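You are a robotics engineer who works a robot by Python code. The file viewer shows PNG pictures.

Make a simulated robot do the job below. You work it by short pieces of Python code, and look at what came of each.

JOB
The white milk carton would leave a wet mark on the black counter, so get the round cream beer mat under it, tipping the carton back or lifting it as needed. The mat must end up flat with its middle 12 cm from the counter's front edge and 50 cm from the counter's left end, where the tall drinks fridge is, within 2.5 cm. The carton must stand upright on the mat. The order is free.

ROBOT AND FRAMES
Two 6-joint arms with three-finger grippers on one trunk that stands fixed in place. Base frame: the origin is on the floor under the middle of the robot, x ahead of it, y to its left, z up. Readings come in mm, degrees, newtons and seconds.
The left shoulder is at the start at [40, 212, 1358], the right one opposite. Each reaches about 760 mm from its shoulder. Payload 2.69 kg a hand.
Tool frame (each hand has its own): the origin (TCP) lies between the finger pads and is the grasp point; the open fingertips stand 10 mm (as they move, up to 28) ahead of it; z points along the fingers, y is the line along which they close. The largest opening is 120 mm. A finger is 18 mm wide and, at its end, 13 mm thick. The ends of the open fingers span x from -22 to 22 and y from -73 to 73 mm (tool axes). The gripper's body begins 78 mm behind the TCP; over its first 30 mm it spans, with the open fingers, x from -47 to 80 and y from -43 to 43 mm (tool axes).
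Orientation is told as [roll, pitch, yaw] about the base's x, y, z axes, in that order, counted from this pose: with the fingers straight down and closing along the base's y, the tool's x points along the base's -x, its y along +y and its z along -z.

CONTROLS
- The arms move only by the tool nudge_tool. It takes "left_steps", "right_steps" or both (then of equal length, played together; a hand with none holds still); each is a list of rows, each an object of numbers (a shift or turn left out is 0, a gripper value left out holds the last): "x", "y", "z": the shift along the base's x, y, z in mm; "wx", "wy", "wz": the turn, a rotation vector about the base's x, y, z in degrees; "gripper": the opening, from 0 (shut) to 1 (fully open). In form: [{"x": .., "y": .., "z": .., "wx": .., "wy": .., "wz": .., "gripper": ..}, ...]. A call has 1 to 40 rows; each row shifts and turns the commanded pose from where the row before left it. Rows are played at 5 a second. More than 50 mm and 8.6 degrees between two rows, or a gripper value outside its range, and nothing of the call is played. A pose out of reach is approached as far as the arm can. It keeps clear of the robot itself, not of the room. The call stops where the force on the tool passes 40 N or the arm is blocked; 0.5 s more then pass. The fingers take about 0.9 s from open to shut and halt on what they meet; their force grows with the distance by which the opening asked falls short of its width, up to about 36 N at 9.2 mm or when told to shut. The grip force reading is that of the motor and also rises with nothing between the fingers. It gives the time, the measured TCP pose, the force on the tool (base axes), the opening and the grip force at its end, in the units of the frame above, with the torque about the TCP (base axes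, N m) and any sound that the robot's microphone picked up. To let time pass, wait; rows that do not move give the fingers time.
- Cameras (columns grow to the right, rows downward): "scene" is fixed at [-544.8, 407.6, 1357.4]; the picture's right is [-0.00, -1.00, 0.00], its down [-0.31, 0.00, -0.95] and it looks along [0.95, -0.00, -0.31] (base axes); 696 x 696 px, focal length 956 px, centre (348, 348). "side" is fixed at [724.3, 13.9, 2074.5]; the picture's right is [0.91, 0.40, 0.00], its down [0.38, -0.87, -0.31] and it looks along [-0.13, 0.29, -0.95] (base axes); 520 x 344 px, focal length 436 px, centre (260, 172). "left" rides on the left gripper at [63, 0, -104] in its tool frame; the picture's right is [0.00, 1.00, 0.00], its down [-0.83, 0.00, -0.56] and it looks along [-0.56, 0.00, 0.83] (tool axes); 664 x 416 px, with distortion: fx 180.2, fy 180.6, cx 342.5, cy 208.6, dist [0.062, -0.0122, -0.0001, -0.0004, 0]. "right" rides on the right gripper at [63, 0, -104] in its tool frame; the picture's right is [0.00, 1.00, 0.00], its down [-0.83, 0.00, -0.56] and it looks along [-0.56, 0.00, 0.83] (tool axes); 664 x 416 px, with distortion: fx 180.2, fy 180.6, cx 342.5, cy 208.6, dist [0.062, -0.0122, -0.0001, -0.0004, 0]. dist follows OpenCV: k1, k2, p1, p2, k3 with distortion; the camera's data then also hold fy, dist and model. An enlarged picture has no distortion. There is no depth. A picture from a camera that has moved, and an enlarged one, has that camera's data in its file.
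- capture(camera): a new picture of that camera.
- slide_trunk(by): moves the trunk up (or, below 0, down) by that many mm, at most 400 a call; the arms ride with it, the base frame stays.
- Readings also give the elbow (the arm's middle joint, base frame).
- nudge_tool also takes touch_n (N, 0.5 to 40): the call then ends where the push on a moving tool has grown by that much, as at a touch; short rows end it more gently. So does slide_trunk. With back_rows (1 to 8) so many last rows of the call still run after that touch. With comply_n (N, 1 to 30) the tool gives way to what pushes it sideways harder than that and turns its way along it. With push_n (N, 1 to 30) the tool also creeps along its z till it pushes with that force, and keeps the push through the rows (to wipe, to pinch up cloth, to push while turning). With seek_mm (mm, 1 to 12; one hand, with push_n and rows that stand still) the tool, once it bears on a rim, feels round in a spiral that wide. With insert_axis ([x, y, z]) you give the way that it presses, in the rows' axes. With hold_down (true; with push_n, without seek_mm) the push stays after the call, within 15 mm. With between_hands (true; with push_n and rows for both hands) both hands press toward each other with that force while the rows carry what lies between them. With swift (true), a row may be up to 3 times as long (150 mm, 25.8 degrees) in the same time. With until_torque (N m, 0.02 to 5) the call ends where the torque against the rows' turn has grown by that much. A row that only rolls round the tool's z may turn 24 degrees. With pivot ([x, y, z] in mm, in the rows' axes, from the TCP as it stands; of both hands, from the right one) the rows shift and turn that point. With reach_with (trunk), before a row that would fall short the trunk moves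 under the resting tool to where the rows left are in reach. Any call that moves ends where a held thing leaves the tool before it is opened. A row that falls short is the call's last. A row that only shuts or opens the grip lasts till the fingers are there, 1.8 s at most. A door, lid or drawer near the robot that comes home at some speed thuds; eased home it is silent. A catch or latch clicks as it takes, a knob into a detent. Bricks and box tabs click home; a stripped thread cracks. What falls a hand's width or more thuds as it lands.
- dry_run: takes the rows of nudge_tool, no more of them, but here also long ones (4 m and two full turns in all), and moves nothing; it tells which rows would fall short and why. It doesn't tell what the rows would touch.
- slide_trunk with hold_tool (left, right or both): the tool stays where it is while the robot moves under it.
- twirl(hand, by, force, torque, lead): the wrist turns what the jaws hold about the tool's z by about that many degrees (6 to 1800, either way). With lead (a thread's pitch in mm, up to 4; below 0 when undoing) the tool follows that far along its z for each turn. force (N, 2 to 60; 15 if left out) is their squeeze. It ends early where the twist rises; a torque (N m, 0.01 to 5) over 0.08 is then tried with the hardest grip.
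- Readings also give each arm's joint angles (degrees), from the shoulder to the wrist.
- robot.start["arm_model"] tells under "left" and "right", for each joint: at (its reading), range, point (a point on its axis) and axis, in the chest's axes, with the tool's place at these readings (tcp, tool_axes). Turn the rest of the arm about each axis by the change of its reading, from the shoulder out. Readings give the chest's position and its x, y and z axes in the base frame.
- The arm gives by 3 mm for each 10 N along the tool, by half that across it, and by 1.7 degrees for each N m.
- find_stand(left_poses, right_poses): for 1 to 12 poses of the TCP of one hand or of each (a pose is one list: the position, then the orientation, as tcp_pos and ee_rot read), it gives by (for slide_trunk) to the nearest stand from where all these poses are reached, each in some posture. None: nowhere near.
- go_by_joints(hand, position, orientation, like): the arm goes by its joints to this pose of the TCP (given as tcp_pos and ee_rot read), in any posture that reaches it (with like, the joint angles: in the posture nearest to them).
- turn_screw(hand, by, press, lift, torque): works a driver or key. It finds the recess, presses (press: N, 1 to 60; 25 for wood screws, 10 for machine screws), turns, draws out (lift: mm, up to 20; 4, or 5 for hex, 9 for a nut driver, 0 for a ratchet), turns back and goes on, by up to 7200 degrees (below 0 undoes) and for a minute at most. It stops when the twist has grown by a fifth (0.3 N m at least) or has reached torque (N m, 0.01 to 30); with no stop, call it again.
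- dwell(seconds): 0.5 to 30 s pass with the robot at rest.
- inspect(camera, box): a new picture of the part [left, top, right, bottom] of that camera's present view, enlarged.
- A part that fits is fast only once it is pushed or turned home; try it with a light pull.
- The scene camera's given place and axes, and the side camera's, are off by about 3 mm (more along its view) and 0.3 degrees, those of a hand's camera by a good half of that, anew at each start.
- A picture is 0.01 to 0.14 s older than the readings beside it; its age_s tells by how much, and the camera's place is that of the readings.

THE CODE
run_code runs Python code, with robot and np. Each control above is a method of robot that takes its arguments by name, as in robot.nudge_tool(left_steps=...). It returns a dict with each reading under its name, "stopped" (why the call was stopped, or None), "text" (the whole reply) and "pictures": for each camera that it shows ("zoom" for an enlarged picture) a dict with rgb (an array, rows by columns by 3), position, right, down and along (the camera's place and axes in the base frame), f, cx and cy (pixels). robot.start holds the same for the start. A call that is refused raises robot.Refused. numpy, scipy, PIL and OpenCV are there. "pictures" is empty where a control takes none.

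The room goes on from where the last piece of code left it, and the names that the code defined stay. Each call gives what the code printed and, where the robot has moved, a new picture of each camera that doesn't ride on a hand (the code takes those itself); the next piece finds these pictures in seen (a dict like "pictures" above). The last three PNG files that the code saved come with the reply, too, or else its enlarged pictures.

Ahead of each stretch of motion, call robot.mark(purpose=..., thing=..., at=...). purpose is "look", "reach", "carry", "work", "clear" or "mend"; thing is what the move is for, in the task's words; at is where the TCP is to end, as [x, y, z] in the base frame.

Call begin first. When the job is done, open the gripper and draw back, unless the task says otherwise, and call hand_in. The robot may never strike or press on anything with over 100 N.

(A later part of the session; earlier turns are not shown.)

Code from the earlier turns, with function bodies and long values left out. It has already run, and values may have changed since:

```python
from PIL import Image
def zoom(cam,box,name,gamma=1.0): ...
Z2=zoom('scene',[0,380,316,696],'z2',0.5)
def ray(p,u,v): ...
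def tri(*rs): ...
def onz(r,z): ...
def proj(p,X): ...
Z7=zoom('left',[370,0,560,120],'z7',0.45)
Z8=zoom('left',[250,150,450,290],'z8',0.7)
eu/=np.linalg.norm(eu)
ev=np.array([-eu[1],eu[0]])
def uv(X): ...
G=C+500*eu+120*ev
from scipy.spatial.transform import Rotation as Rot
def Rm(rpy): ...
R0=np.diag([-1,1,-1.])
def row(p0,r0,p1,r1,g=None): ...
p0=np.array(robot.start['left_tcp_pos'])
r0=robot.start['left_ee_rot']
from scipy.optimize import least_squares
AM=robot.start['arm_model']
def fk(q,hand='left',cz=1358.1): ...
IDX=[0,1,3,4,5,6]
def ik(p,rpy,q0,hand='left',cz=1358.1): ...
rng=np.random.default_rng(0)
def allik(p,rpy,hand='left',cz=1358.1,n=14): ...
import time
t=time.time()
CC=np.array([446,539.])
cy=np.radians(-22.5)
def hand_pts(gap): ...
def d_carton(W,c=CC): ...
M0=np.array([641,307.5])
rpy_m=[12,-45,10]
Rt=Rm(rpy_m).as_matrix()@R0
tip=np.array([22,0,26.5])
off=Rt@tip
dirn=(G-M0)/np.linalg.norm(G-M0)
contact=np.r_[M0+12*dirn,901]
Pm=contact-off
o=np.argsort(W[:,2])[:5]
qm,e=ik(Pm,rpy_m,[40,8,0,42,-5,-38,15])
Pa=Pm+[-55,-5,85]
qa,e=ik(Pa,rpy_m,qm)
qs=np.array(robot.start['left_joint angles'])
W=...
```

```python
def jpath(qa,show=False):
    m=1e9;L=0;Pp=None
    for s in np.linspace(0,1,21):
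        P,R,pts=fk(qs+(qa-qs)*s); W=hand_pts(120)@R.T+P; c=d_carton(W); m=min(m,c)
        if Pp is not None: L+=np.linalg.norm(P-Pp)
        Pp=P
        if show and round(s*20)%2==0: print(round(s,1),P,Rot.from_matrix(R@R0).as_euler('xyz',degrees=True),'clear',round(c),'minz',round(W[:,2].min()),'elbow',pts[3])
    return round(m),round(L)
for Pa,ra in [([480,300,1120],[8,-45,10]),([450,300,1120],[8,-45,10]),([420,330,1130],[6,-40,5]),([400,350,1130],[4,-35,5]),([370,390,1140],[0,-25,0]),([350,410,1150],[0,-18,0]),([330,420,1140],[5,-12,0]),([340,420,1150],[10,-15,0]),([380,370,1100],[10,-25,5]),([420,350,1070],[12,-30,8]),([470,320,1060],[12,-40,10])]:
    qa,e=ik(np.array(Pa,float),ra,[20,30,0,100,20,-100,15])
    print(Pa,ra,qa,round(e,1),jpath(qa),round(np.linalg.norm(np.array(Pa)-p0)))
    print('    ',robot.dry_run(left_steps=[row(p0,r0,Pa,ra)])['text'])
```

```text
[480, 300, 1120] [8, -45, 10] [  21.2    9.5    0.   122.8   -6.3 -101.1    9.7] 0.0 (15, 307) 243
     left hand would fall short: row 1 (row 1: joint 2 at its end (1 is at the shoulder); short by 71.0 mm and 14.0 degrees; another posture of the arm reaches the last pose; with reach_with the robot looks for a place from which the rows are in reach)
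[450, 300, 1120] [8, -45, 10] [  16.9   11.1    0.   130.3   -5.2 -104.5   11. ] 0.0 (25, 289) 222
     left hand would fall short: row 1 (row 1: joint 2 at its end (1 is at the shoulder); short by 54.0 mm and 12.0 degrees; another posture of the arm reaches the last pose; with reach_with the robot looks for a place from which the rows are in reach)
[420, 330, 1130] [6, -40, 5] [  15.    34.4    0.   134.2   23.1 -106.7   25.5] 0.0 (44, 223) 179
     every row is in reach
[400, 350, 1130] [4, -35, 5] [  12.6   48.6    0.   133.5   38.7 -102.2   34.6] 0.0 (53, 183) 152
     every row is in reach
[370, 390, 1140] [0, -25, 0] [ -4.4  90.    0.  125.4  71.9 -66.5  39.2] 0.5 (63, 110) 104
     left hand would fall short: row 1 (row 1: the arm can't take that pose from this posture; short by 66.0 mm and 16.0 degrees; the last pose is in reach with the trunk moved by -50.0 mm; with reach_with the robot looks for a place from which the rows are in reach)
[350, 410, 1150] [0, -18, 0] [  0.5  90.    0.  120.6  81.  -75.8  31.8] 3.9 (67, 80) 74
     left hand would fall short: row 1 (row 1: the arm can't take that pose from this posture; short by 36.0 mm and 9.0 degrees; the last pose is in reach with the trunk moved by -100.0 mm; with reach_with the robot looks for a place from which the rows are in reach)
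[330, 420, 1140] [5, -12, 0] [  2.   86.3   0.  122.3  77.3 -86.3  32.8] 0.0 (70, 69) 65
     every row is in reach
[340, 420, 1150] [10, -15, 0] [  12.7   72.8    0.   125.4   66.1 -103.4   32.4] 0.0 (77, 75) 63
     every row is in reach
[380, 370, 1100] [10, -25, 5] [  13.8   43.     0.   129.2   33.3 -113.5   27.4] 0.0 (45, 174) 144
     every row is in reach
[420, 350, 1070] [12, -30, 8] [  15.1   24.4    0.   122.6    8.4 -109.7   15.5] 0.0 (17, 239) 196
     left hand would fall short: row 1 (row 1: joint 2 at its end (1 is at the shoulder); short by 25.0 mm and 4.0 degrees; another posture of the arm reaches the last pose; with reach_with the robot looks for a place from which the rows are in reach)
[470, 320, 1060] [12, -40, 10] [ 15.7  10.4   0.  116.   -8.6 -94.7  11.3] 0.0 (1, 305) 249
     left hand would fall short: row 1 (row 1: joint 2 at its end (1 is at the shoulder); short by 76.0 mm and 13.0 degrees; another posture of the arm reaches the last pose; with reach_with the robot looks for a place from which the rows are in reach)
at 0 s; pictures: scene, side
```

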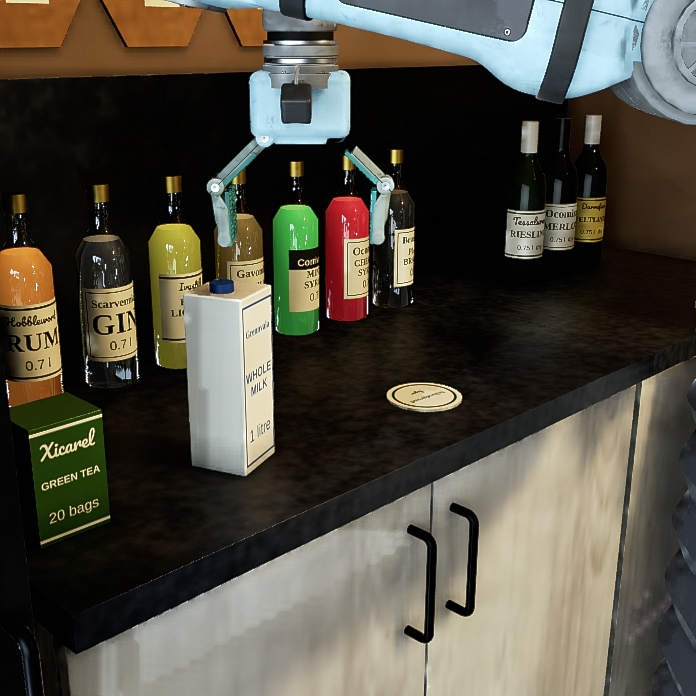

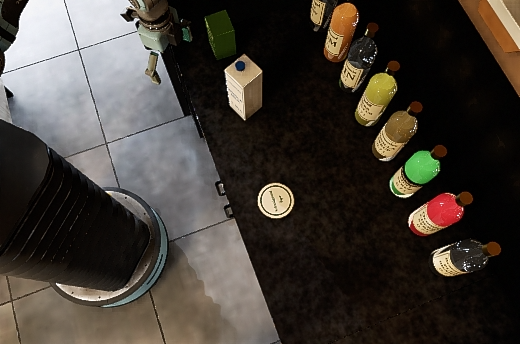

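```python
from scipy.interpolate import PchipInterpolator
def st(r): 
    print({k:r[k] for k in ['stopped','clock','left_tcp_pos','left_ee_rot','left_wrist_force','left_wrist_torque','left_finger_gap','left_finger_force','left_joint angles','chest position','right_tcp_pos'] if k in r})
def spline(wps,n,ease=True):
    W=np.array(wps,float); d=np.r_[0,np.cumsum(np.sqrt((np.diff(W[:,:3],axis=0)**2).sum(1)+9*(np.diff(W[:,3:6],axis=0)**2).sum(1)))]
    s=np.linspace(0,1,n+1)
    if ease: s=0.4*s+0.6*(3*s**2-2*s**3)
    return PchipInterpolator(d/d[-1],W)(s)
def rows_of(T): return [row(a[:3],a[3:6],b[:3],b[3:6],float(np.clip(b[6],0,1)) if len(b)>6 else None) for a,b in zip(T[:-1],T[1:])]
def check(T,q,c=CC):
    for t in T:
        q,e=ik(t[:3],t[3:6],q); W=hand_pts(120*np.clip(t[6],0,1))@(Rm(t[3:6]).as_matrix()@R0).T+t[:3]
        print(t,q,round(e,1),'clear',round(d_carton(W,c)),'minz',round(W[:,2].min()))
Pa=np.array([400,338,1137.]);ra=[4,-40,2]
qa,e=ik(Pa,ra,[14,40,0,134,30,-104,30]);print(qa,e,jpath(qa))
assert e<1 and jpath(qa)[0]>50 and qa[1]<75 and qa[3]<140
Pover=Pm+[0,0,14]
robot.mark(purpose='reach',thing='round cream beer mat',at=[float(v) for v in Pm])
r=robot.go_by_joints(hand='left',position=Pa.tolist(),orientation=ra,like=qa.tolist());st(r)
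T=spline([[*r['left_tcp_pos'],*r['left_ee_rot'],1],[560,316,1030,10,-45,8,0.15],[*Pover,*rpy_m,0]],11)
rows=rows_of(T);d=robot.dry_run(left_steps=rows)['text'];print(d)
if r['stopped'] is None and 'every row' in d:
    r=robot.nudge_tool(left_steps=rows);st(r)
    Zd=zoom('scene',[340,290,500,450],'zd',0.7)
    Ze=zoom('left',[240,130,440,290],'ze',0.8)
```

```text
[  8.6  51.1   0.  137.6  37.4 -95.6  36.4] 7.688213687167948e-13 (57, 192)
{'stopped': None, 'clock': 1.7, 'left_tcp_pos': [399.5, 338.9, 1135.9], 'left_ee_rot': [4.1, -39.7, 2.0], 'left_wrist_force': [-0.6, -0.3, 1.2], 'left_wrist_torque': [-0.01, 0.0, -0.01], 'left_finger_gap': 120.1, 'left_finger_force': 0.0, 'left_joint angles': [8.7, 51.0, 0.0, 137.5, 37.5, -96.0, 36.3], 'chest position': [1.1, 0.4, 1357.8], 'right_tcp_pos': [520.5, -387.6, 1136.5]}
every row is in reach
{'stopped': None, 'clock': 4.4, 'left_tcp_pos': [631.3, 309.4, 948.8], 'left_ee_rot': [11.9, -45.2, 10.0], 'left_wrist_force': [0.4, -0.1, -0.3], 'left_wrist_torque': [-0.02, 0.01, 0.0], 'left_finger_gap': 0.0, 'left_finger_force': 29.1, 'left_joint angles': [41.0, 3.1, 0.0, 42.8, -23.4, -43.0, 25.1], 'chest position': [1.5, 0.3, 1357.8], 'right_tcp_pos': [521.7, -388.3, 1135.4]}
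zd (696, 696, 3) {'position': array([-544.8,  407.6, 1357.4]), 'right': array([-0., -1.,  0.]), 'down': array([-0.3,  0. , -0.9]), 'along': array([ 0.9, -0. , -0.3]), 'f': 4159.1, 'cx': 34.8, 'cy': 252.3, 'age_s': 0.078}
ze (415, 664, 3) {'position': array([519.5, 267.7, 977.8]), 'right': array([-0.3,  0.9,  0.1]), 'down': array([ 0.2, -0.1,  1. ]), 'along': array([ 0.9,  0.3, -0.2]), 'f': 473.7, 'cx': 338.0, 'cy': 203.9, 'age_s': 0.084}
at 4 s; pictures: scene, side, zd.png, ze.png
```

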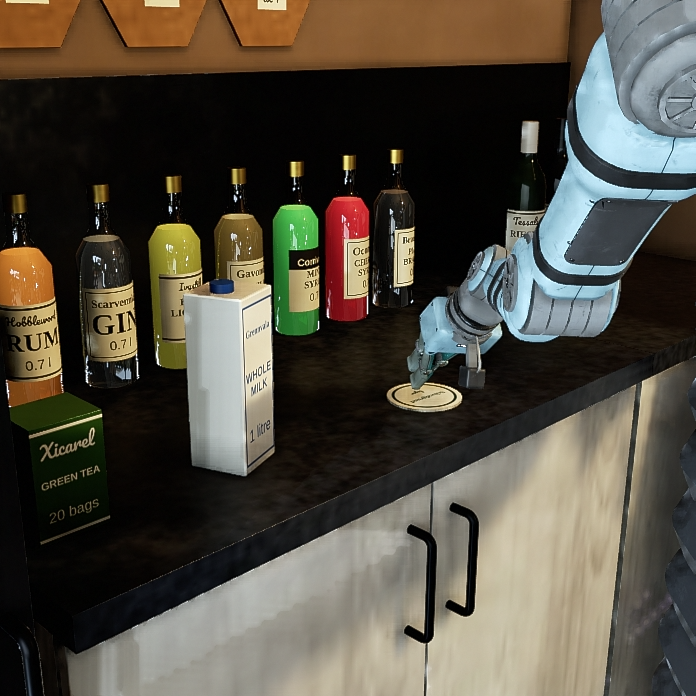

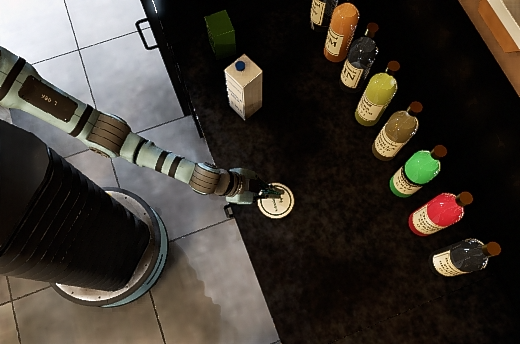

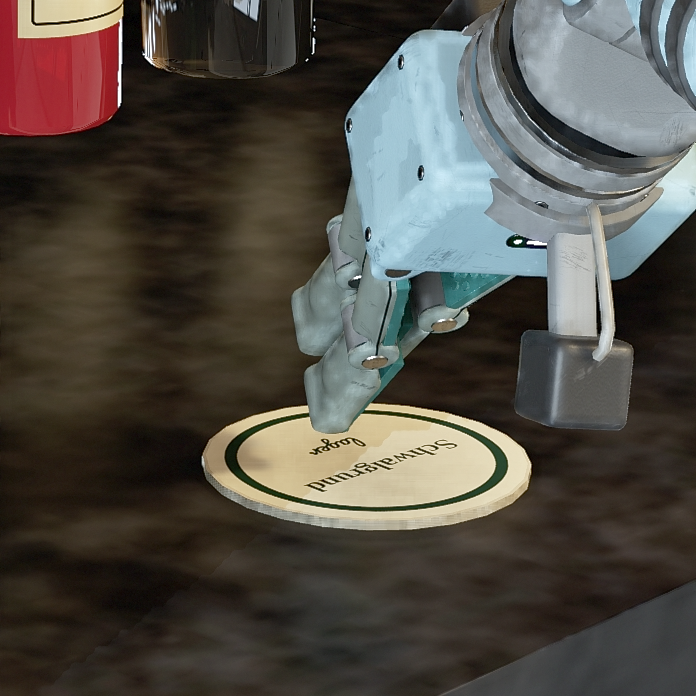

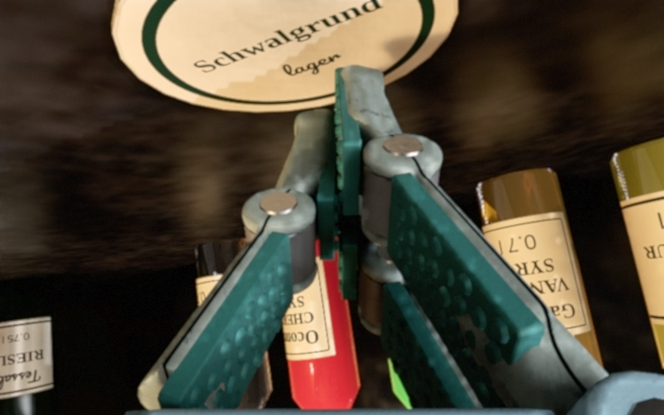

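```python
r=robot.nudge_tool(left_steps=[dict(z=-4)]*2+[dict(z=-2)]*8,touch_n=2.5);st(r);print(r['text'])
Zd=zoom('scene',[366,338,482,454],'zd',0.7)
Ze=zoom('left',[240,70,440,230],'ze',0.8)
```

```text
{'stopped': "stopped in row 7 (left hand): the force on the tool changed by as much as was asked; the commanded pose now lies on the row's line, as far along as the tool got", 'clock': 6.3, 'left_tcp_pos': [631.2, 309.4, 936.2], 'left_ee_rot': [11.7, -45.1, 10.0], 'left_wrist_force': [0.9, 2.2, 0.8], 'left_wrist_torque': [0.01, 0.0, 0.0], 'left_finger_gap': 0.0, 'left_finger_force': 29.8, 'left_joint angles': [43.2, 3.0, 0.0, 34.9, -26.1, -38.0, 28.5], 'chest position': [0.9, 0.3, 1357.8], 'right_tcp_pos': [521.2, -388.2, 1135.7]}
clock: 6.3
left_tcp_pos: [631.2, 309.4, 936.2]
left_ee_rot: [11.7, -45.1, 10.0]
left_wrist_force: [0.9, 2.2, 0.8]
left_wrist_torque: [0.01, 0.0, 0.0]
left_finger_gap: 0.0
left_finger_force: 29.8
left_joint angles: [43.2, 3.0, 0.0, 34.9, -26.1, -38.0, 28.5]
left_elbow: [263.7, 228.0, 1163.1]
right_tcp_pos: [521.2, -388.2, 1135.7]
right_ee_rot: [0.0, -0.1, 0.0]
right_wrist_force: [-0.3, 0.3, 0.7]
right_wrist_torque: [-0.05, 0.04, 0.02]
right_finger_gap: 120.3
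right_finger_force: 0.1
right_joint angles: [67.8, 21.5, 0.0, 45.9, 8.7, -114.9, -16.3]
right_elbow: [302.9, -319.5, 1280.1]
left joints allow a turn about the tool's z of: [200.0, -140.0]
trunk travel left (down, up): [-485.0, 12.0]
chest position: [0.9, 0.3, 1357.8]
chest axes: [[1.0, 0.0, 0.0], [0.0, 1.0, 0.0001], [0.0, -0.0001, 1.0]]
stopped in row 7 (left hand): the force on the tool changed by as much as was asked; the commanded pose now lies on the row's line, as far along as the tool got
zd (696, 696, 3) {'position': array([-544.8,  407.6, 1357.4]), 'right': array([-0., -1.,  0.]), 'down': array([-0.3,  0. , -0.9]), 'along': array([ 0.9, -0. , -0.3]), 'f': 5736.7, 'cx': -108.0, 'cy': 60.0, 'age_s': 0.089}
ze (415, 664, 3) {'position': array([521. , 267.1, 963.6]), 'right': array([-0.3,  0.9,  0.1]), 'down': array([ 0.2, -0.1,  1. ]), 'along': array([ 0.9,  0.3, -0.2]), 'f': 480.8, 'cx': 338.0, 'cy': 358.0, 'age_s': 0.062}
at 6 s; pictures: scene, side, zd.png, ze.png
```

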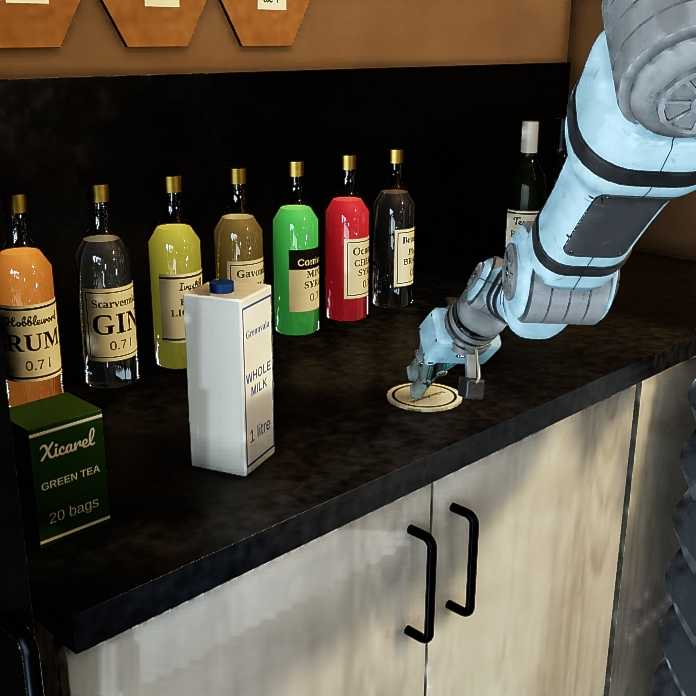

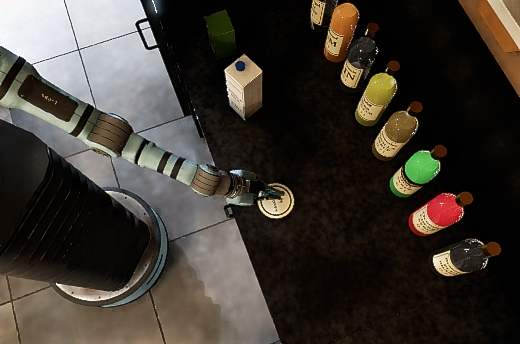

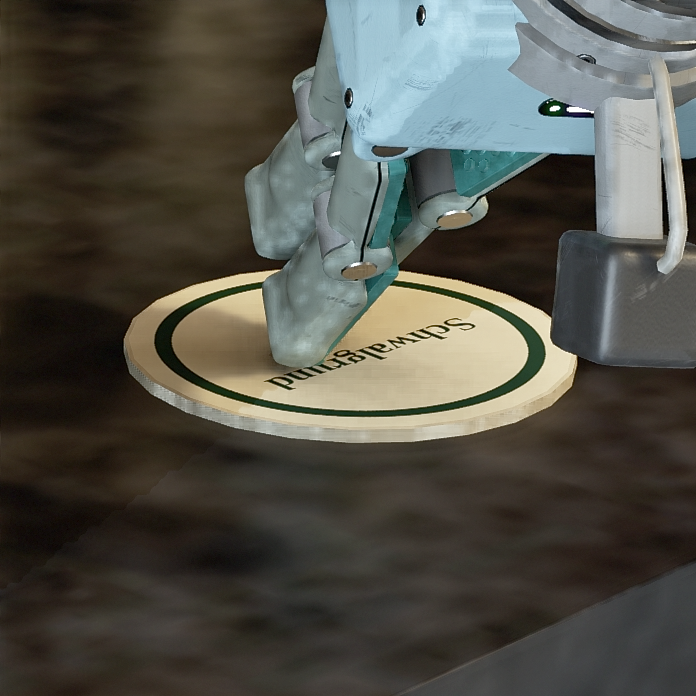

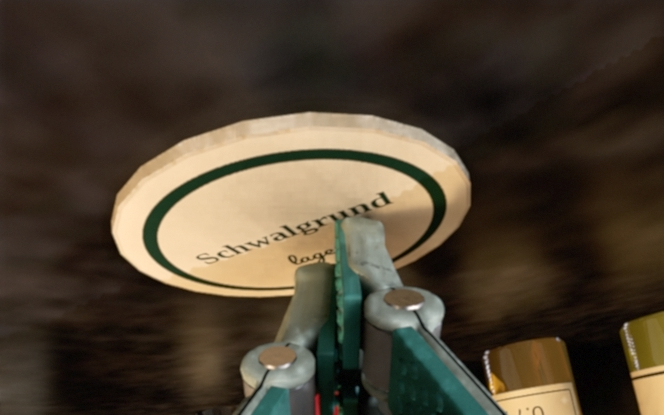

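```python
def circ(P):
    P=np.array(P)[:,:2];A=np.c_[2*P,np.ones(len(P))];s=np.linalg.lstsq(A,(P**2).sum(1),rcond=None)[0]
    return s[:2],np.sqrt(s[2]+s[:2]@s[:2])
print(circ([onz(ray(Ze,u,v),903) for u,v in [(112,232),(160,279),(260,297),(440,255),(471,195),(420,142),(320,126),(200,148)]]))
robot.mark(purpose='work',thing='round cream beer mat',at=[567.2,369.4,935.5])
D=G-M0
s=np.linspace(0,1,13);s=0.4*s+0.6*(3*s**2-2*s**3)
rows=[dict(z=-0.6),dict(z=0)]+[dict(x=float(D[0]*k),y=float(D[1]*k)) for k in np.diff(s)]
try:
    r=robot.nudge_tool(left_steps=rows,push_n=4,insert_axis=[0,0,-1]);st(r)
    Zd=zoom('scene',[310,348,450,488],'zd',0.7)
    Ze=zoom('left',[240,70,440,230],'ze',0.8)
    Zf=zoom('side',[215,140,305,200],'zf',0.7)
except robot.Refused as e: print('refused',e)
```

```text
(array([647.4, 307.6]), np.float64(50.27675454170086))
{'stopped': None, 'clock': 9.5, 'left_tcp_pos': [568.3, 369.0, 935.9], 'left_ee_rot': [11.7, -45.5, 10.0], 'left_wrist_force': [-0.3, -1.8, 6.0], 'left_wrist_torque': [-0.05, 0.0, 0.01], 'left_finger_gap': 0.0, 'left_finger_force': 29.9, 'left_joint angles': [25.1, 11.9, 0.0, 65.4, -9.9, -48.2, 17.8], 'chest position': [-1.3, -0.9, 1358.9], 'right_tcp_pos': [519.7, -387.9, 1137.8]}
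zd (696, 696, 3) {'position': array([-544.8,  407.6, 1357.4]), 'right': array([-0., -1.,  0.]), 'down': array([-0.3,  0. , -0.9]), 'along': array([ 0.9, -0. , -0.3]), 'f': 4753.3, 'cx': 188.9, 'cy': 0.0, 'age_s': 0.063}
ze (415, 664, 3) {'position': array([456.8, 327.7, 964.3]), 'right': array([-0.3,  0.9,  0.1]), 'down': array([ 0.2, -0.1,  1. ]), 'along': array([ 0.9,  0.3, -0.2]), 'f': 480.8, 'cx': 338.0, 'cy': 358.0, 'age_s': 0.069}
zf (344, 520, 3) {'position': array([ 724.3,   13.9, 2074.5]), 'right': array([0.9, 0.4, 0. ]), 'down': array([ 0.4, -0.9, -0.3]), 'along': array([-0.1,  0.3, -0.9]), 'f': 2497.2, 'cx': 260.0, 'cy': 183.5, 'age_s': 0.079}
at 10 s; pictures: scene, side, zd.png, ze.png, zf.png
```

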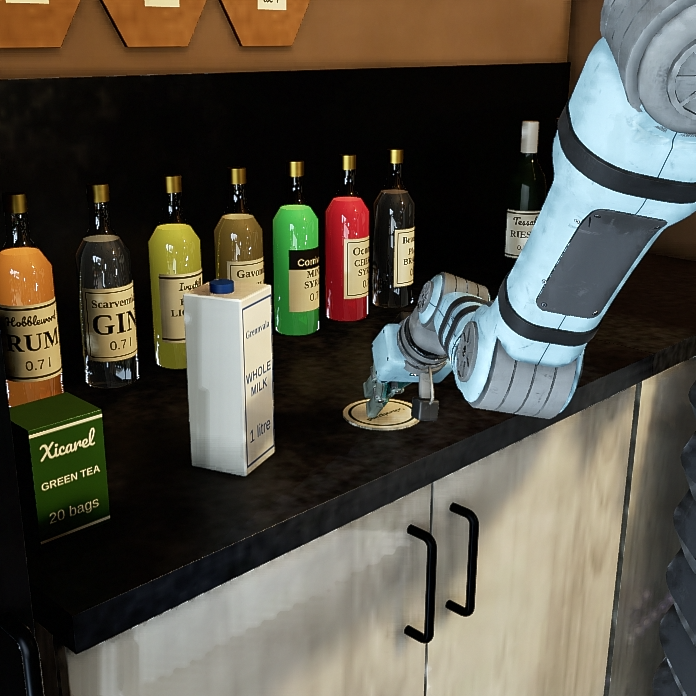

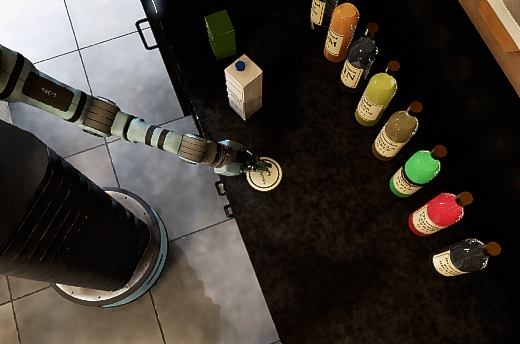

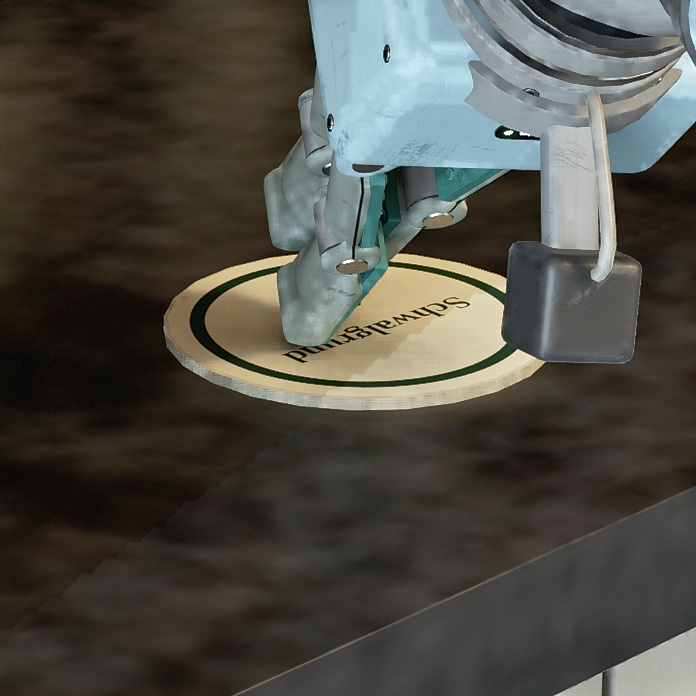

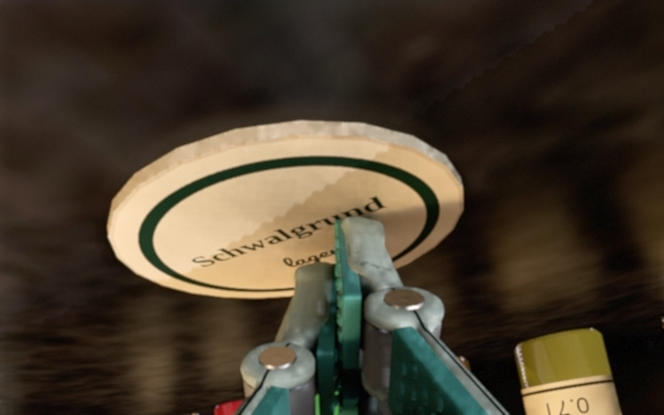

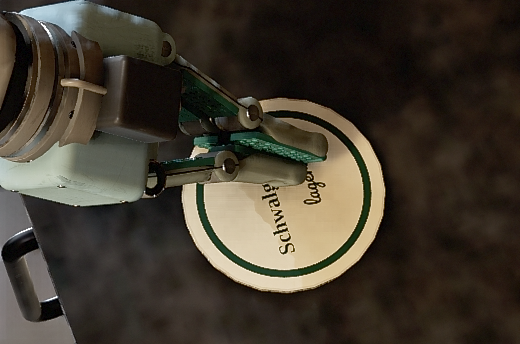

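```python
mh=circ([onz(ray(Ze,u,v),903) for u,v in [(108,238),(160,283),(260,298),(437,255),(465,202),(415,150),(315,135),(197,156)]]);print('hand',mh)
ms=circ([onz(ray(Zf,u,v),903) for u,v in [(181,196),(211,262),(283,292),(356,262),(385,195),(355,124),(285,97)]]);print('side',ms,uv(ms[0]))
e1,e2=onz(ray(Zf,22,200),900),onz(ray(Zf,75,343),900);print('edge side',uv(e1),uv(e2))
msc=onz(ray(Zd,361,324),903); csc=onz(ray(Z2,161,520),900); d=(msc-csc)[:2];print('scene only',d@eu,d@ev, ((msc-onz(ray(Zd,695,487),900))[:2])@ev)
d=mh[0]-onz(ray(Z7,350,4),900)[:2];print('hand only',d@eu,d@ev)
CC=np.array([448.5,537.5])
rpy_c=[0,-50,67.3]; a=np.array([np.cos(np.radians(67.3)),np.sin(np.radians(67.3)),0]); b=np.array([-a[1],a[0],0])
Pg=np.r_[CC,1078]-3*a
Ppre=Pg-72*a+[0,0,25]
cur=[*r['left_tcp_pos'],*rpy_m,0]
T=spline([cur,[562,369,962,11,-45,12,0],[490,390,1055,5,-48,40,0.6],[425,432,1100,1,-50,63,0.92],[*Ppre,*rpy_c,0.92]],17)
check(T,np.array(r['left_joint angles']))
rows=rows_of(T);print(robot.dry_run(left_steps=rows+[row(Ppre,rpy_c,Pg,rpy_c),dict(z=25),dict(x=136,y=-171),dict(z=-22)])['text'])
check([np.r_[Pg,rpy_c,.92],np.r_[Pg,rpy_c,70/120],np.r_[Pg+[136,-171,25],rpy_c,.6]],[23,35,0,91,-5,-93,58])
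```

```text
hand (array([589.2, 368.5]), np.float64(51.621706115665965))
side (array([580.2, 368. ]), np.float64(50.45179719284282)) [501.8 122.5]
edge side [458.3   0.9] [536.3   0.9]
scene only 497.514370941354 117.4060172187633 118.96537664763974
hand only 501.0726968946358 126.76001783550426
[568.3 369.  935.9  12.  -45.   10.    0. ] [ 25.5  11.7   0.   65.2 -10.3 -48.9  17.8] 0.0 clear 115 minz 902
[566.4 369.  945.6  11.7 -45.   10.6   0. ] [ 24.9  12.1   0.   68.4  -9.6 -51.6  17.6] 0.0 clear 115 minz 911
[563.3 369.  958.1  11.2 -45.   11.6   0. ] [ 24.3  12.4   0.   72.4  -9.  -55.2  17.8] 0.0 clear 115 minz 924
[558.3 369.2 971.1  10.5 -45.   13.3   0. ] [ 23.5  12.7   0.   76.7  -9.  -59.1  18.7] 0.0 clear 114 minz 937
[551.1 370.3 985.3   9.8 -45.2  16.    0.1] [ 22.7  12.9   0.   81.5  -9.6 -63.5  20.6] 0.0 clear 113 minz 951
[ 541.5  372.5 1000.1    8.9  -45.6   19.7    0.1] [ 21.8  13.    0.   86.4 -11.1 -68.2  23.4] 0.0 clear 109 minz 966
[ 529.8  375.8 1015.     7.9  -46.2   24.4    0.2] [ 20.9  13.    0.   91.2 -13.2 -73.1  26.8] 0.0 clear 100 minz 981
[ 516.7  380.1 1029.4    6.9  -46.8   29.7    0.4] [ 20.2  12.8   0.   95.8 -15.8 -78.1  30.3] 0.0 clear 83 minz 996
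[ 502.8  385.1 1043.1    5.9  -47.5   35.1    0.5] [ 19.7  12.7   0.   99.8 -18.5 -82.9  33.5] 0.0 clear 64 minz 1011
[ 489.2  390.3 1055.7    4.9  -48.    40.3    0.6] [ 19.4  12.6   0.  103.3 -20.9 -87.4  36.2] 0.0 clear 46 minz 1024
[ 473.9  396.3 1068.     4.   -48.6   45.5    0.7] [ 19.1  12.8   0.  106.8 -23.3 -92.   38.6] 0.0 clear 38 minz 1038
[ 457.3  403.6 1079.7    3.1  -49.1   50.9    0.8] [ 18.8  13.3   0.  110.  -25.6 -96.5  41. ] 0.0 clear 42 minz 1051
[ 442.4  412.2 1089.5    2.3  -49.6   55.9    0.9] [  18.6   14.3    0.   112.5  -27.2 -100.5   43.2] 0.0 clear 45 minz 1063
[ 431.2  421.8 1096.3    1.6  -49.9   60.     0.9] [  18.7   15.8    0.   113.7  -27.7 -103.5   45.3] 0.0 clear 46 minz 1071
[ 425.   431.9 1100.     1.   -50.    63.     0.9] [  18.9   17.7    0.   113.8  -27.1 -105.3   47.5] 0.0 clear 44 minz 1074
[ 422.   444.4 1101.8    0.6  -50.    65.     0.9] [  19.1   20.4    0.   113.1  -25.1 -106.1   49.8] 0.0 clear 37 minz 1076
[ 420.2  457.9 1102.7    0.2  -50.    66.4    0.9] [  19.1   23.3    0.   112.2  -22.4 -106.2   52.1] 0.0 clear 30 minz 1077
[ 419.6  468.3 1103.    -0.   -50.    67.3    0.9] [  19.    25.5    0.   111.2  -20.3 -105.9   53.7] 0.0 clear 26 minz 1077
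every row is in reach
[ 447.3  534.7 1078.     0.   -50.    67.3    0.9] [ 21.5  33.2   0.   94.  -11.8 -91.6  58.4] 0.0 clear 16 minz 1052
[ 447.3  534.7 1078.     0.   -50.    67.3    0.6] [ 21.5  33.2   0.   94.  -11.8 -91.6  58.4] 0.0 clear -3 minz 1044
[ 583.3  363.7 1103.     0.   -50.    67.3    0.6] [ 50.4  -0.5   0.   58.6 -45.6 -86.2  61.2] 0.0 clear 117 minz 1070
at 10 s; pictures: scene, side
```

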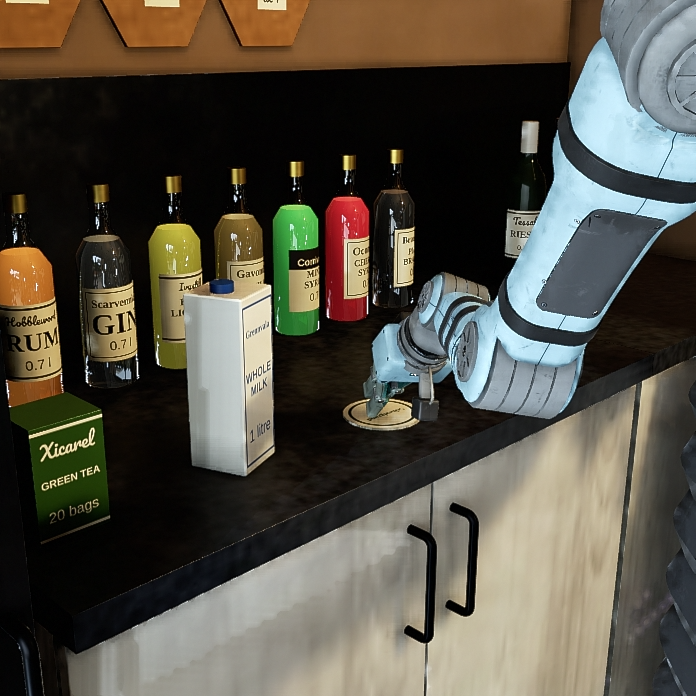

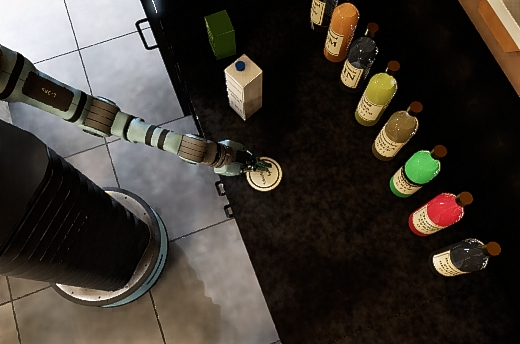

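```python
robot.mark(purpose='reach',thing='white milk carton',at=[446.,532.,1080.])
r=robot.nudge_tool(left_steps=rows);st(r)
Zg=zoom('left',[200,60,480,280],'zg',0.8)
Zh=zoom('side',[180,40,310,126],'zh',0.7)
Zi=zoom('scene',[150,200,450,500],'zi',0.7)
for n in ['zg','zh']:
    im=Image.open(n+'.png');im.resize((im.width*2,im.height*2),Image.LANCZOS).save(n+'.png')
```

```text
{'stopped': None, 'clock': 13.3, 'left_tcp_pos': [419.0, 469.7, 1100.9], 'left_ee_rot': [0.2, -50.2, 66.9], 'left_wrist_force': [0.4, 0.2, -1.1], 'left_wrist_torque': [-0.03, -0.01, -0.03], 'left_finger_gap': 108.8, 'left_finger_force': 0.1, 'left_joint angles': [18.2, 25.6, 0.0, 111.5, -20.5, -105.3, 53.9], 'chest position': [0.6, 0.4, 1358.6], 'right_tcp_pos': [520.6, -385.8, 1135.9]}
zg (415, 664, 3) {'position': array([ 372.8,  356.6, 1119.3]), 'right': array([-0.9,  0.4,  0. ]), 'down': array([0. , 0.1, 1. ]), 'along': array([ 0.4,  0.9, -0.1]), 'f': 349.6, 'cx': 336.1, 'cy': 277.9, 'age_s': 0.088}
zh (344, 520, 3) {'position': array([ 724.3,   13.9, 2074.5]), 'right': array([0.9, 0.4, 0. ]), 'down': array([ 0.4, -0.9, -0.3]), 'along': array([-0.1,  0.3, -0.9]), 'f': 1742.2, 'cx': 320.0, 'cy': 528.0, 'age_s': 0.064}
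zi (696, 696, 3) {'position': array([-544.8,  407.6, 1357.4]), 'right': array([-0., -1.,  0.]), 'down': array([-0.3,  0. , -0.9]), 'along': array([ 0.9, -0. , -0.3]), 'f': 2218.2, 'cx': 459.4, 'cy': 343.4, 'age_s': 0.081}
at 13 s; pictures: scene, side, zi.png, zg.png, zh.png
```

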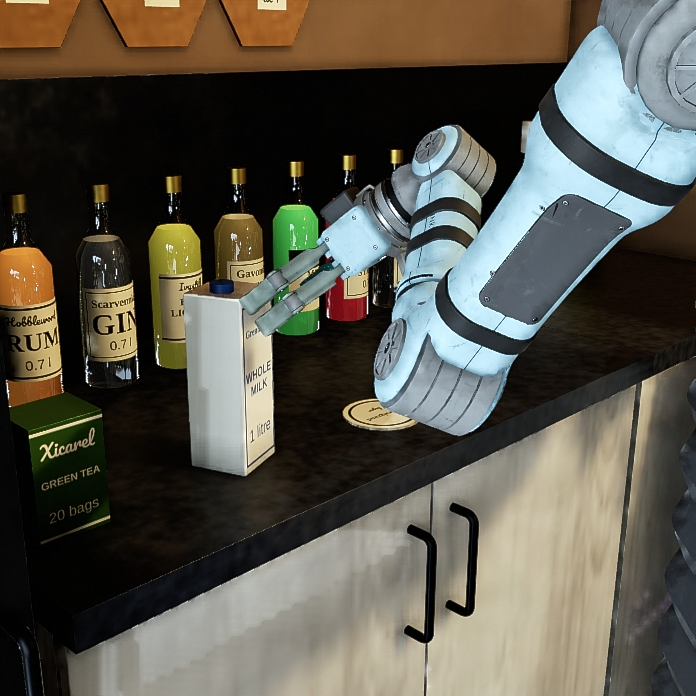

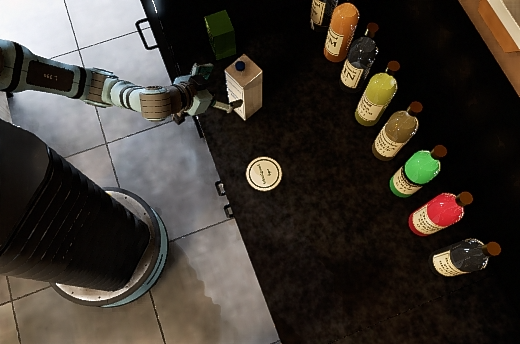

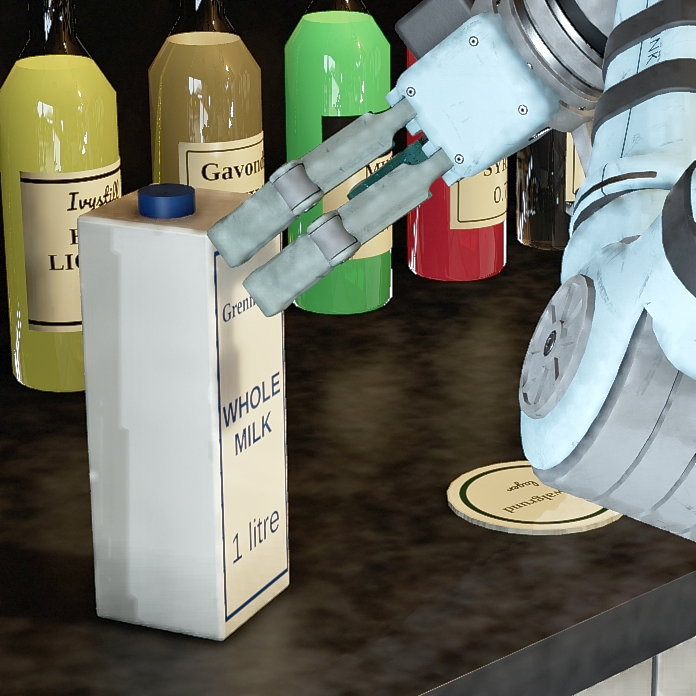

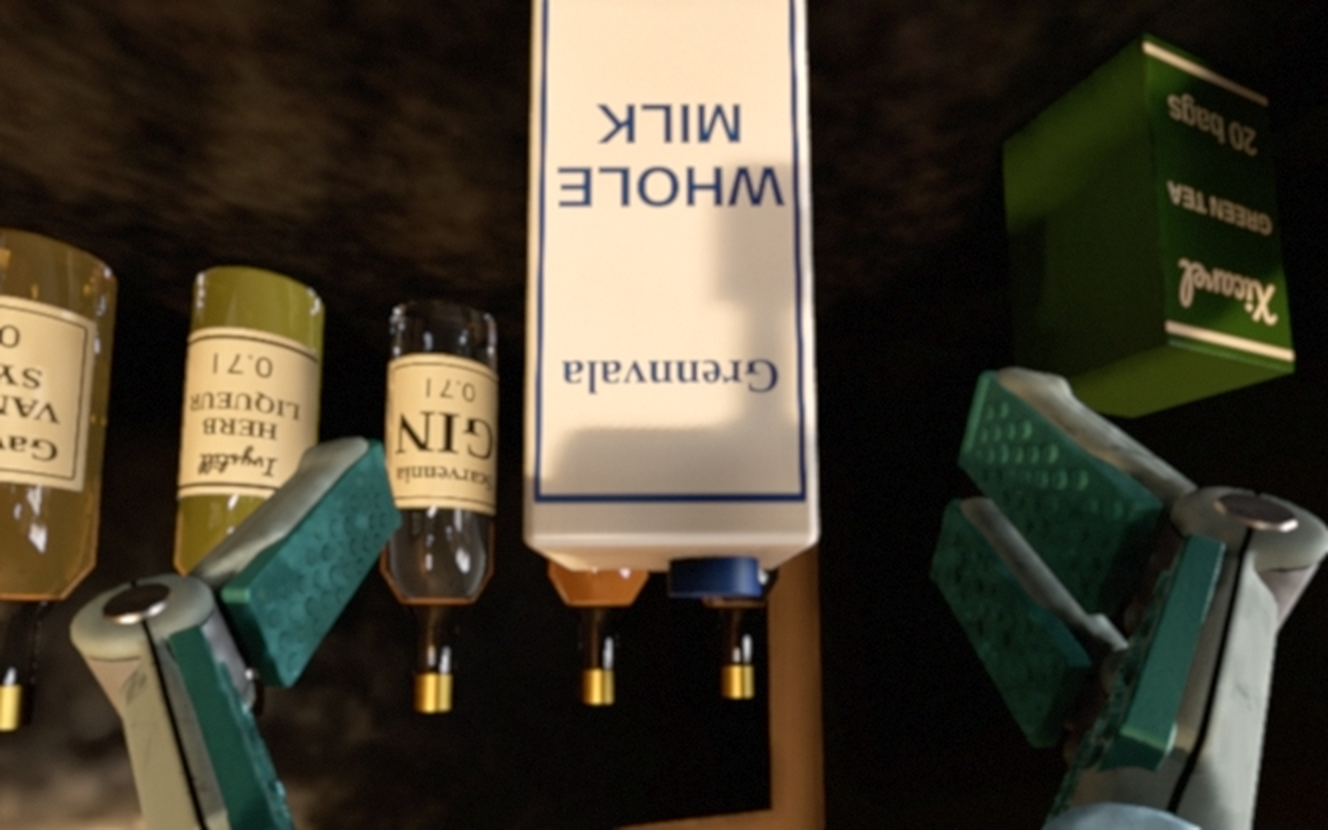

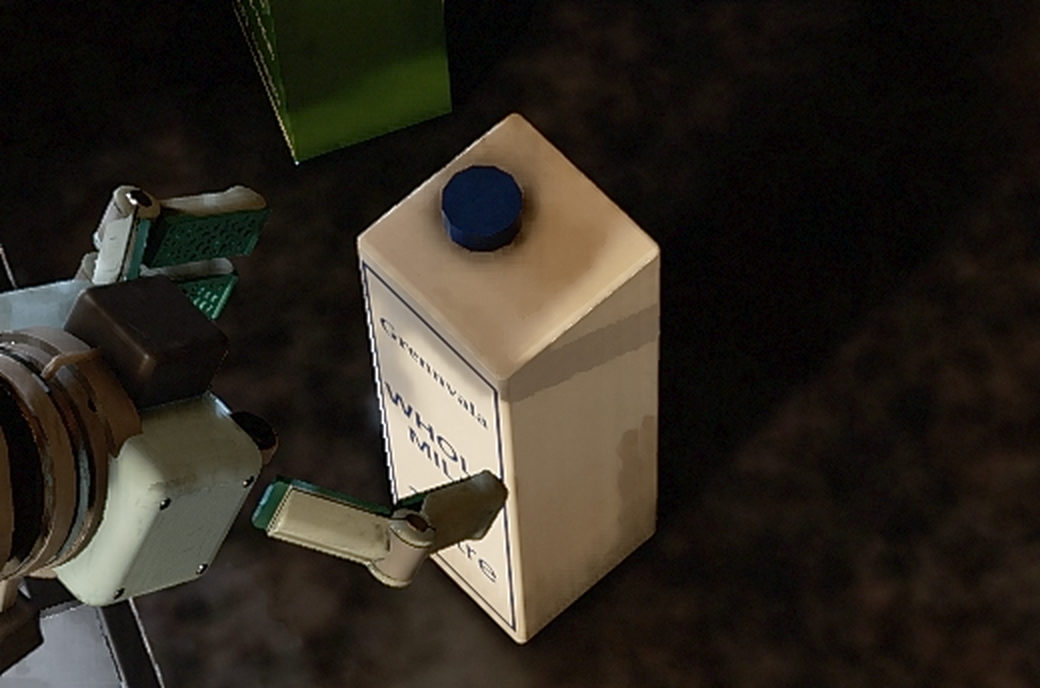

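```python
A_=tri(ray(Zg,820/2,543/2),ray(Z8,456,233));B_=tri(ray(Zg,524/2,543/2),ray(Z8,388,319));print(A_,B_)
print(tri(ray(Zg,820/2,543/2),ray(Zh,357/2,240/2)),tri(ray(Zg,524/2,543/2),ray(Zh,504/2,381/2)))
for w in [69,70,71]:
    o,d1=ray(Zg,820/2,540/2);o,d2=ray(Zg,524/2,540/2)
    k=w/np.linalg.norm(d1-d2);m=o+k*(d1+d2)/2;print(w,m,m+35*a)
print('cap',tri(ray(Zg,713/2,596/2),ray(Z8,497,291),ray(Zh,482/2,201/2)))
Zf=zoom('side',[215,140,305,200],'zf',0.7)
```

```text
(array([ 404.4,  517.5, 1100.1]), [0.2, 0.2]) (array([ 465.9,  490. , 1099.3]), [0.9, 0.9])
(array([ 402.9,  521.2, 1100.5]), [2.2, 2.2]) (array([ 466.5,  493.3, 1100.6]), [2.3, 2.3])
69 [ 436.3  505.4 1099. ] [ 449.8  537.7 1099. ]
70 [ 437.2  507.5 1098.7] [ 450.7  539.8 1098.7]
71 [ 438.1  509.7 1098.4] [ 451.6  542.  1098.4]
cap (array([ 436.2,  541.9, 1110.3]), [3.0, 3.2, 3.8])
zf (344, 520, 3) {'position': array([ 724.3,   13.9, 2074.5]), 'right': array([0.9, 0.4, 0. ]), 'down': array([ 0.4, -0.9, -0.3]), 'along': array([-0.1,  0.3, -0.9]), 'f': 2497.2, 'cx': 260.0, 'cy': 183.5, 'age_s': 0.064}
at 13 s; pictures: zf.png
```

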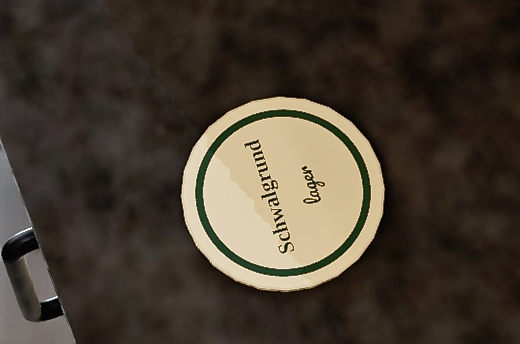

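```python
CC=np.array([449,537.]);Pg=np.r_[CC,1080]-5*a
D=Pg-np.array(r['left_tcp_pos'])
rows=[dict(x=float(D[0]*k),y=float(D[1]*k),z=float(D[2]*k),gripper=g) for k,g in zip([.15,.27,.28,.2,.1,0,0,0,0],[.92,.92,.86,.8,.73,.65,.58,.51,.51])]
r=robot.nudge_tool(left_steps=rows);st(r)
Zg=zoom('left',[200,60,480,280],'zg',0.8)
Zh=zoom('side',[180,40,310,126],'zh',0.7)
Zi=zoom('scene',[150,200,450,500],'zi',0.7)
```

```text
{'stopped': None, 'clock': 16.2, 'left_tcp_pos': [447.8, 532.0, 1080.4], 'left_ee_rot': [0.5, -50.2, 67.1], 'left_wrist_force': [-2.5, 1.4, 0.8], 'left_wrist_torque': [0.03, 0.14, 0.0], 'left_finger_gap': 69.7, 'left_finger_force': 30.2, 'left_joint angles': [21.8, 32.5, 0.0, 94.3, -12.8, -92.3, 57.8], 'chest position': [0.1, 0.7, 1358.5], 'right_tcp_pos': [520.1, -386.7, 1135.9]}
zg (415, 664, 3) {'position': array([ 401.5,  419.8, 1098.6]), 'right': array([-0.9,  0.4,  0. ]), 'down': array([0. , 0.1, 1. ]), 'along': array([ 0.4,  0.9, -0.1]), 'f': 349.6, 'cx': 336.1, 'cy': 277.9, 'age_s': 0.062}
zh (344, 520, 3) {'position': array([ 724.3,   13.9, 2074.5]), 'right': array([0.9, 0.4, 0. ]), 'down': array([ 0.4, -0.9, -0.3]), 'along': array([-0.1,  0.3, -0.9]), 'f': 1742.2, 'cx': 320.0, 'cy': 528.0, 'age_s': 0.071}
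zi (696, 696, 3) {'position': array([-544.8,  407.6, 1357.4]), 'right': array([-0., -1.,  0.]), 'down': array([-0.3,  0. , -0.9]), 'along': array([ 0.9, -0. , -0.3]), 'f': 2218.2, 'cx': 459.4, 'cy': 343.4, 'age_s': 0.088}
at 16 s; pictures: scene, side, zg.png, zh.png, zi.png
```

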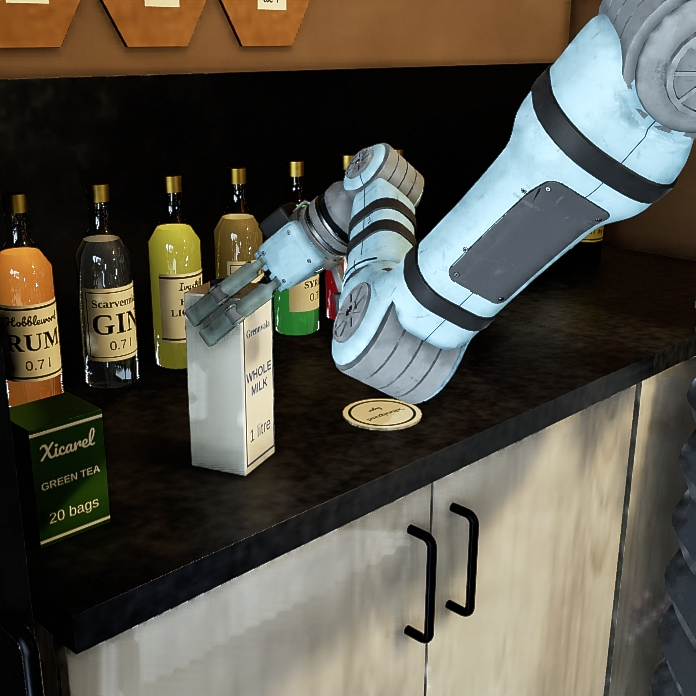

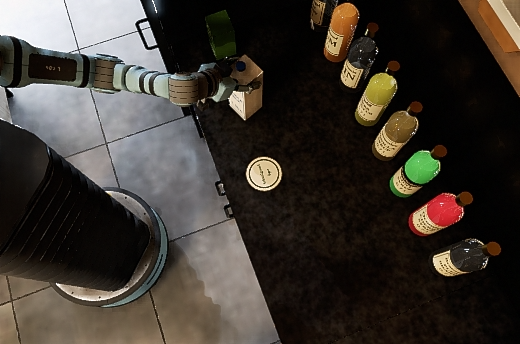

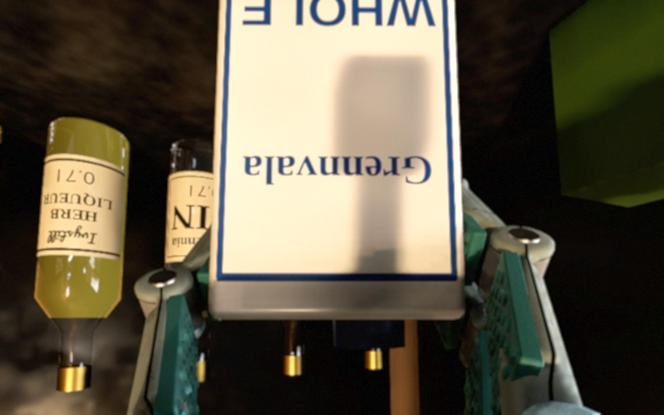

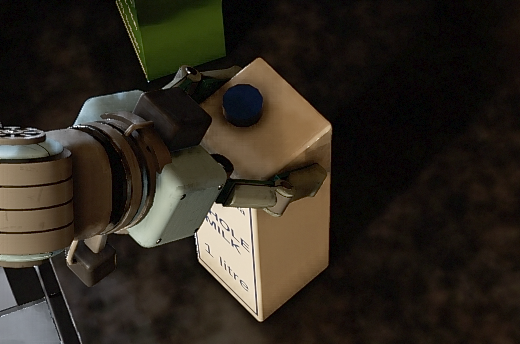

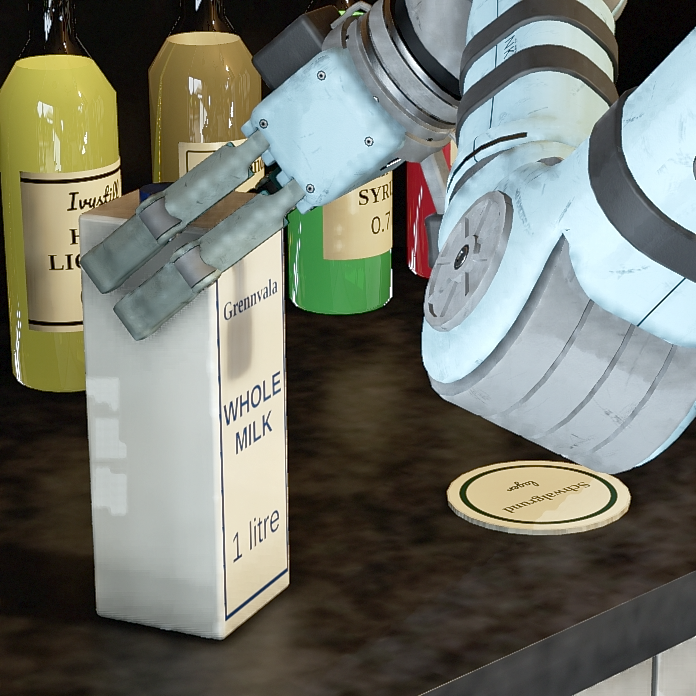

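```python
Pgr=np.array(r['left_tcp_pos']);Zg0=Zg
D=np.array([135,-172.,0])
robot.mark(purpose='carry',thing='white milk carton',at=[float(v) for v in Pgr+D+[0,0,3]])
n=15;t=np.linspace(0,1,n+1);s=np.clip((t-0.14)/0.8,0,1);s=3*s**2-2*s**3
z=PchipInterpolator([0,.07,.2,.45,.8,1],[0,7,25,35,28,16])(t)
Q=np.c_[s*D[0],s*D[1],z]
rows=[dict(x=float(d[0]),y=float(d[1]),z=float(d[2])) for d in np.diff(Q,axis=0)]
d=robot.dry_run(left_steps=rows)['text'];print(d)
if 'every row' in d:
    r=robot.nudge_tool(left_steps=rows);st(r)
    Zg=zoom('left',[200,0,480,240],'zg',0.8)
    Zh=zoom('side',[205,115,325,200],'zh',0.7)
    Zi=zoom('scene',[270,220,490,440],'zi',0.7)
    im=Image.open('zh.png');im.resize((im.width*2,im.height*2),Image.LANCZOS).save('zh.png')
```

```text
every row is in reach
{'stopped': None, 'clock': 20.2, 'left_tcp_pos': [581.5, 360.4, 1095.3], 'left_ee_rot': [0.1, -50.0, 67.1], 'left_wrist_force': [0.2, -0.3, -11.0], 'left_wrist_torque': [0.0, -0.01, 0.01], 'left_finger_gap': 69.7, 'left_finger_force': 29.8, 'left_joint angles': [49.1, -1.2, 0.0, 59.9, -46.2, -86.4, 61.3], 'chest position': [2.4, 1.1, 1357.1], 'right_tcp_pos': [523.9, -386.5, 1135.7]}
zg (415, 664, 3) {'position': array([ 534.8,  248.2, 1115.1]), 'right': array([-0.9,  0.4,  0. ]), 'down': array([0. , 0.1, 1. ]), 'along': array([ 0.4,  0.9, -0.1]), 'f': 327.7, 'cx': 335.9, 'cy': 358.1, 'age_s': 0.091}
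zh (344, 520, 3) {'position': array([ 724.3,   13.9, 2074.5]), 'right': array([0.9, 0.4, 0. ]), 'down': array([ 0.4, -0.9, -0.3]), 'along': array([-0.1,  0.3, -0.9]), 'f': 1762.7, 'cx': 239.8, 'cy': 230.7, 'age_s': 0.067}
zi (696, 696, 3) {'position': array([-544.8,  407.6, 1357.4]), 'right': array([-0., -1.,  0.]), 'down': array([-0.3,  0. , -0.9]), 'along': array([ 0.9, -0. , -0.3]), 'f': 3024.8, 'cx': 246.8, 'cy': 404.9, 'age_s': 0.084}
at 20 s; pictures: scene, side, zg.png, zi.png, zh.png
```

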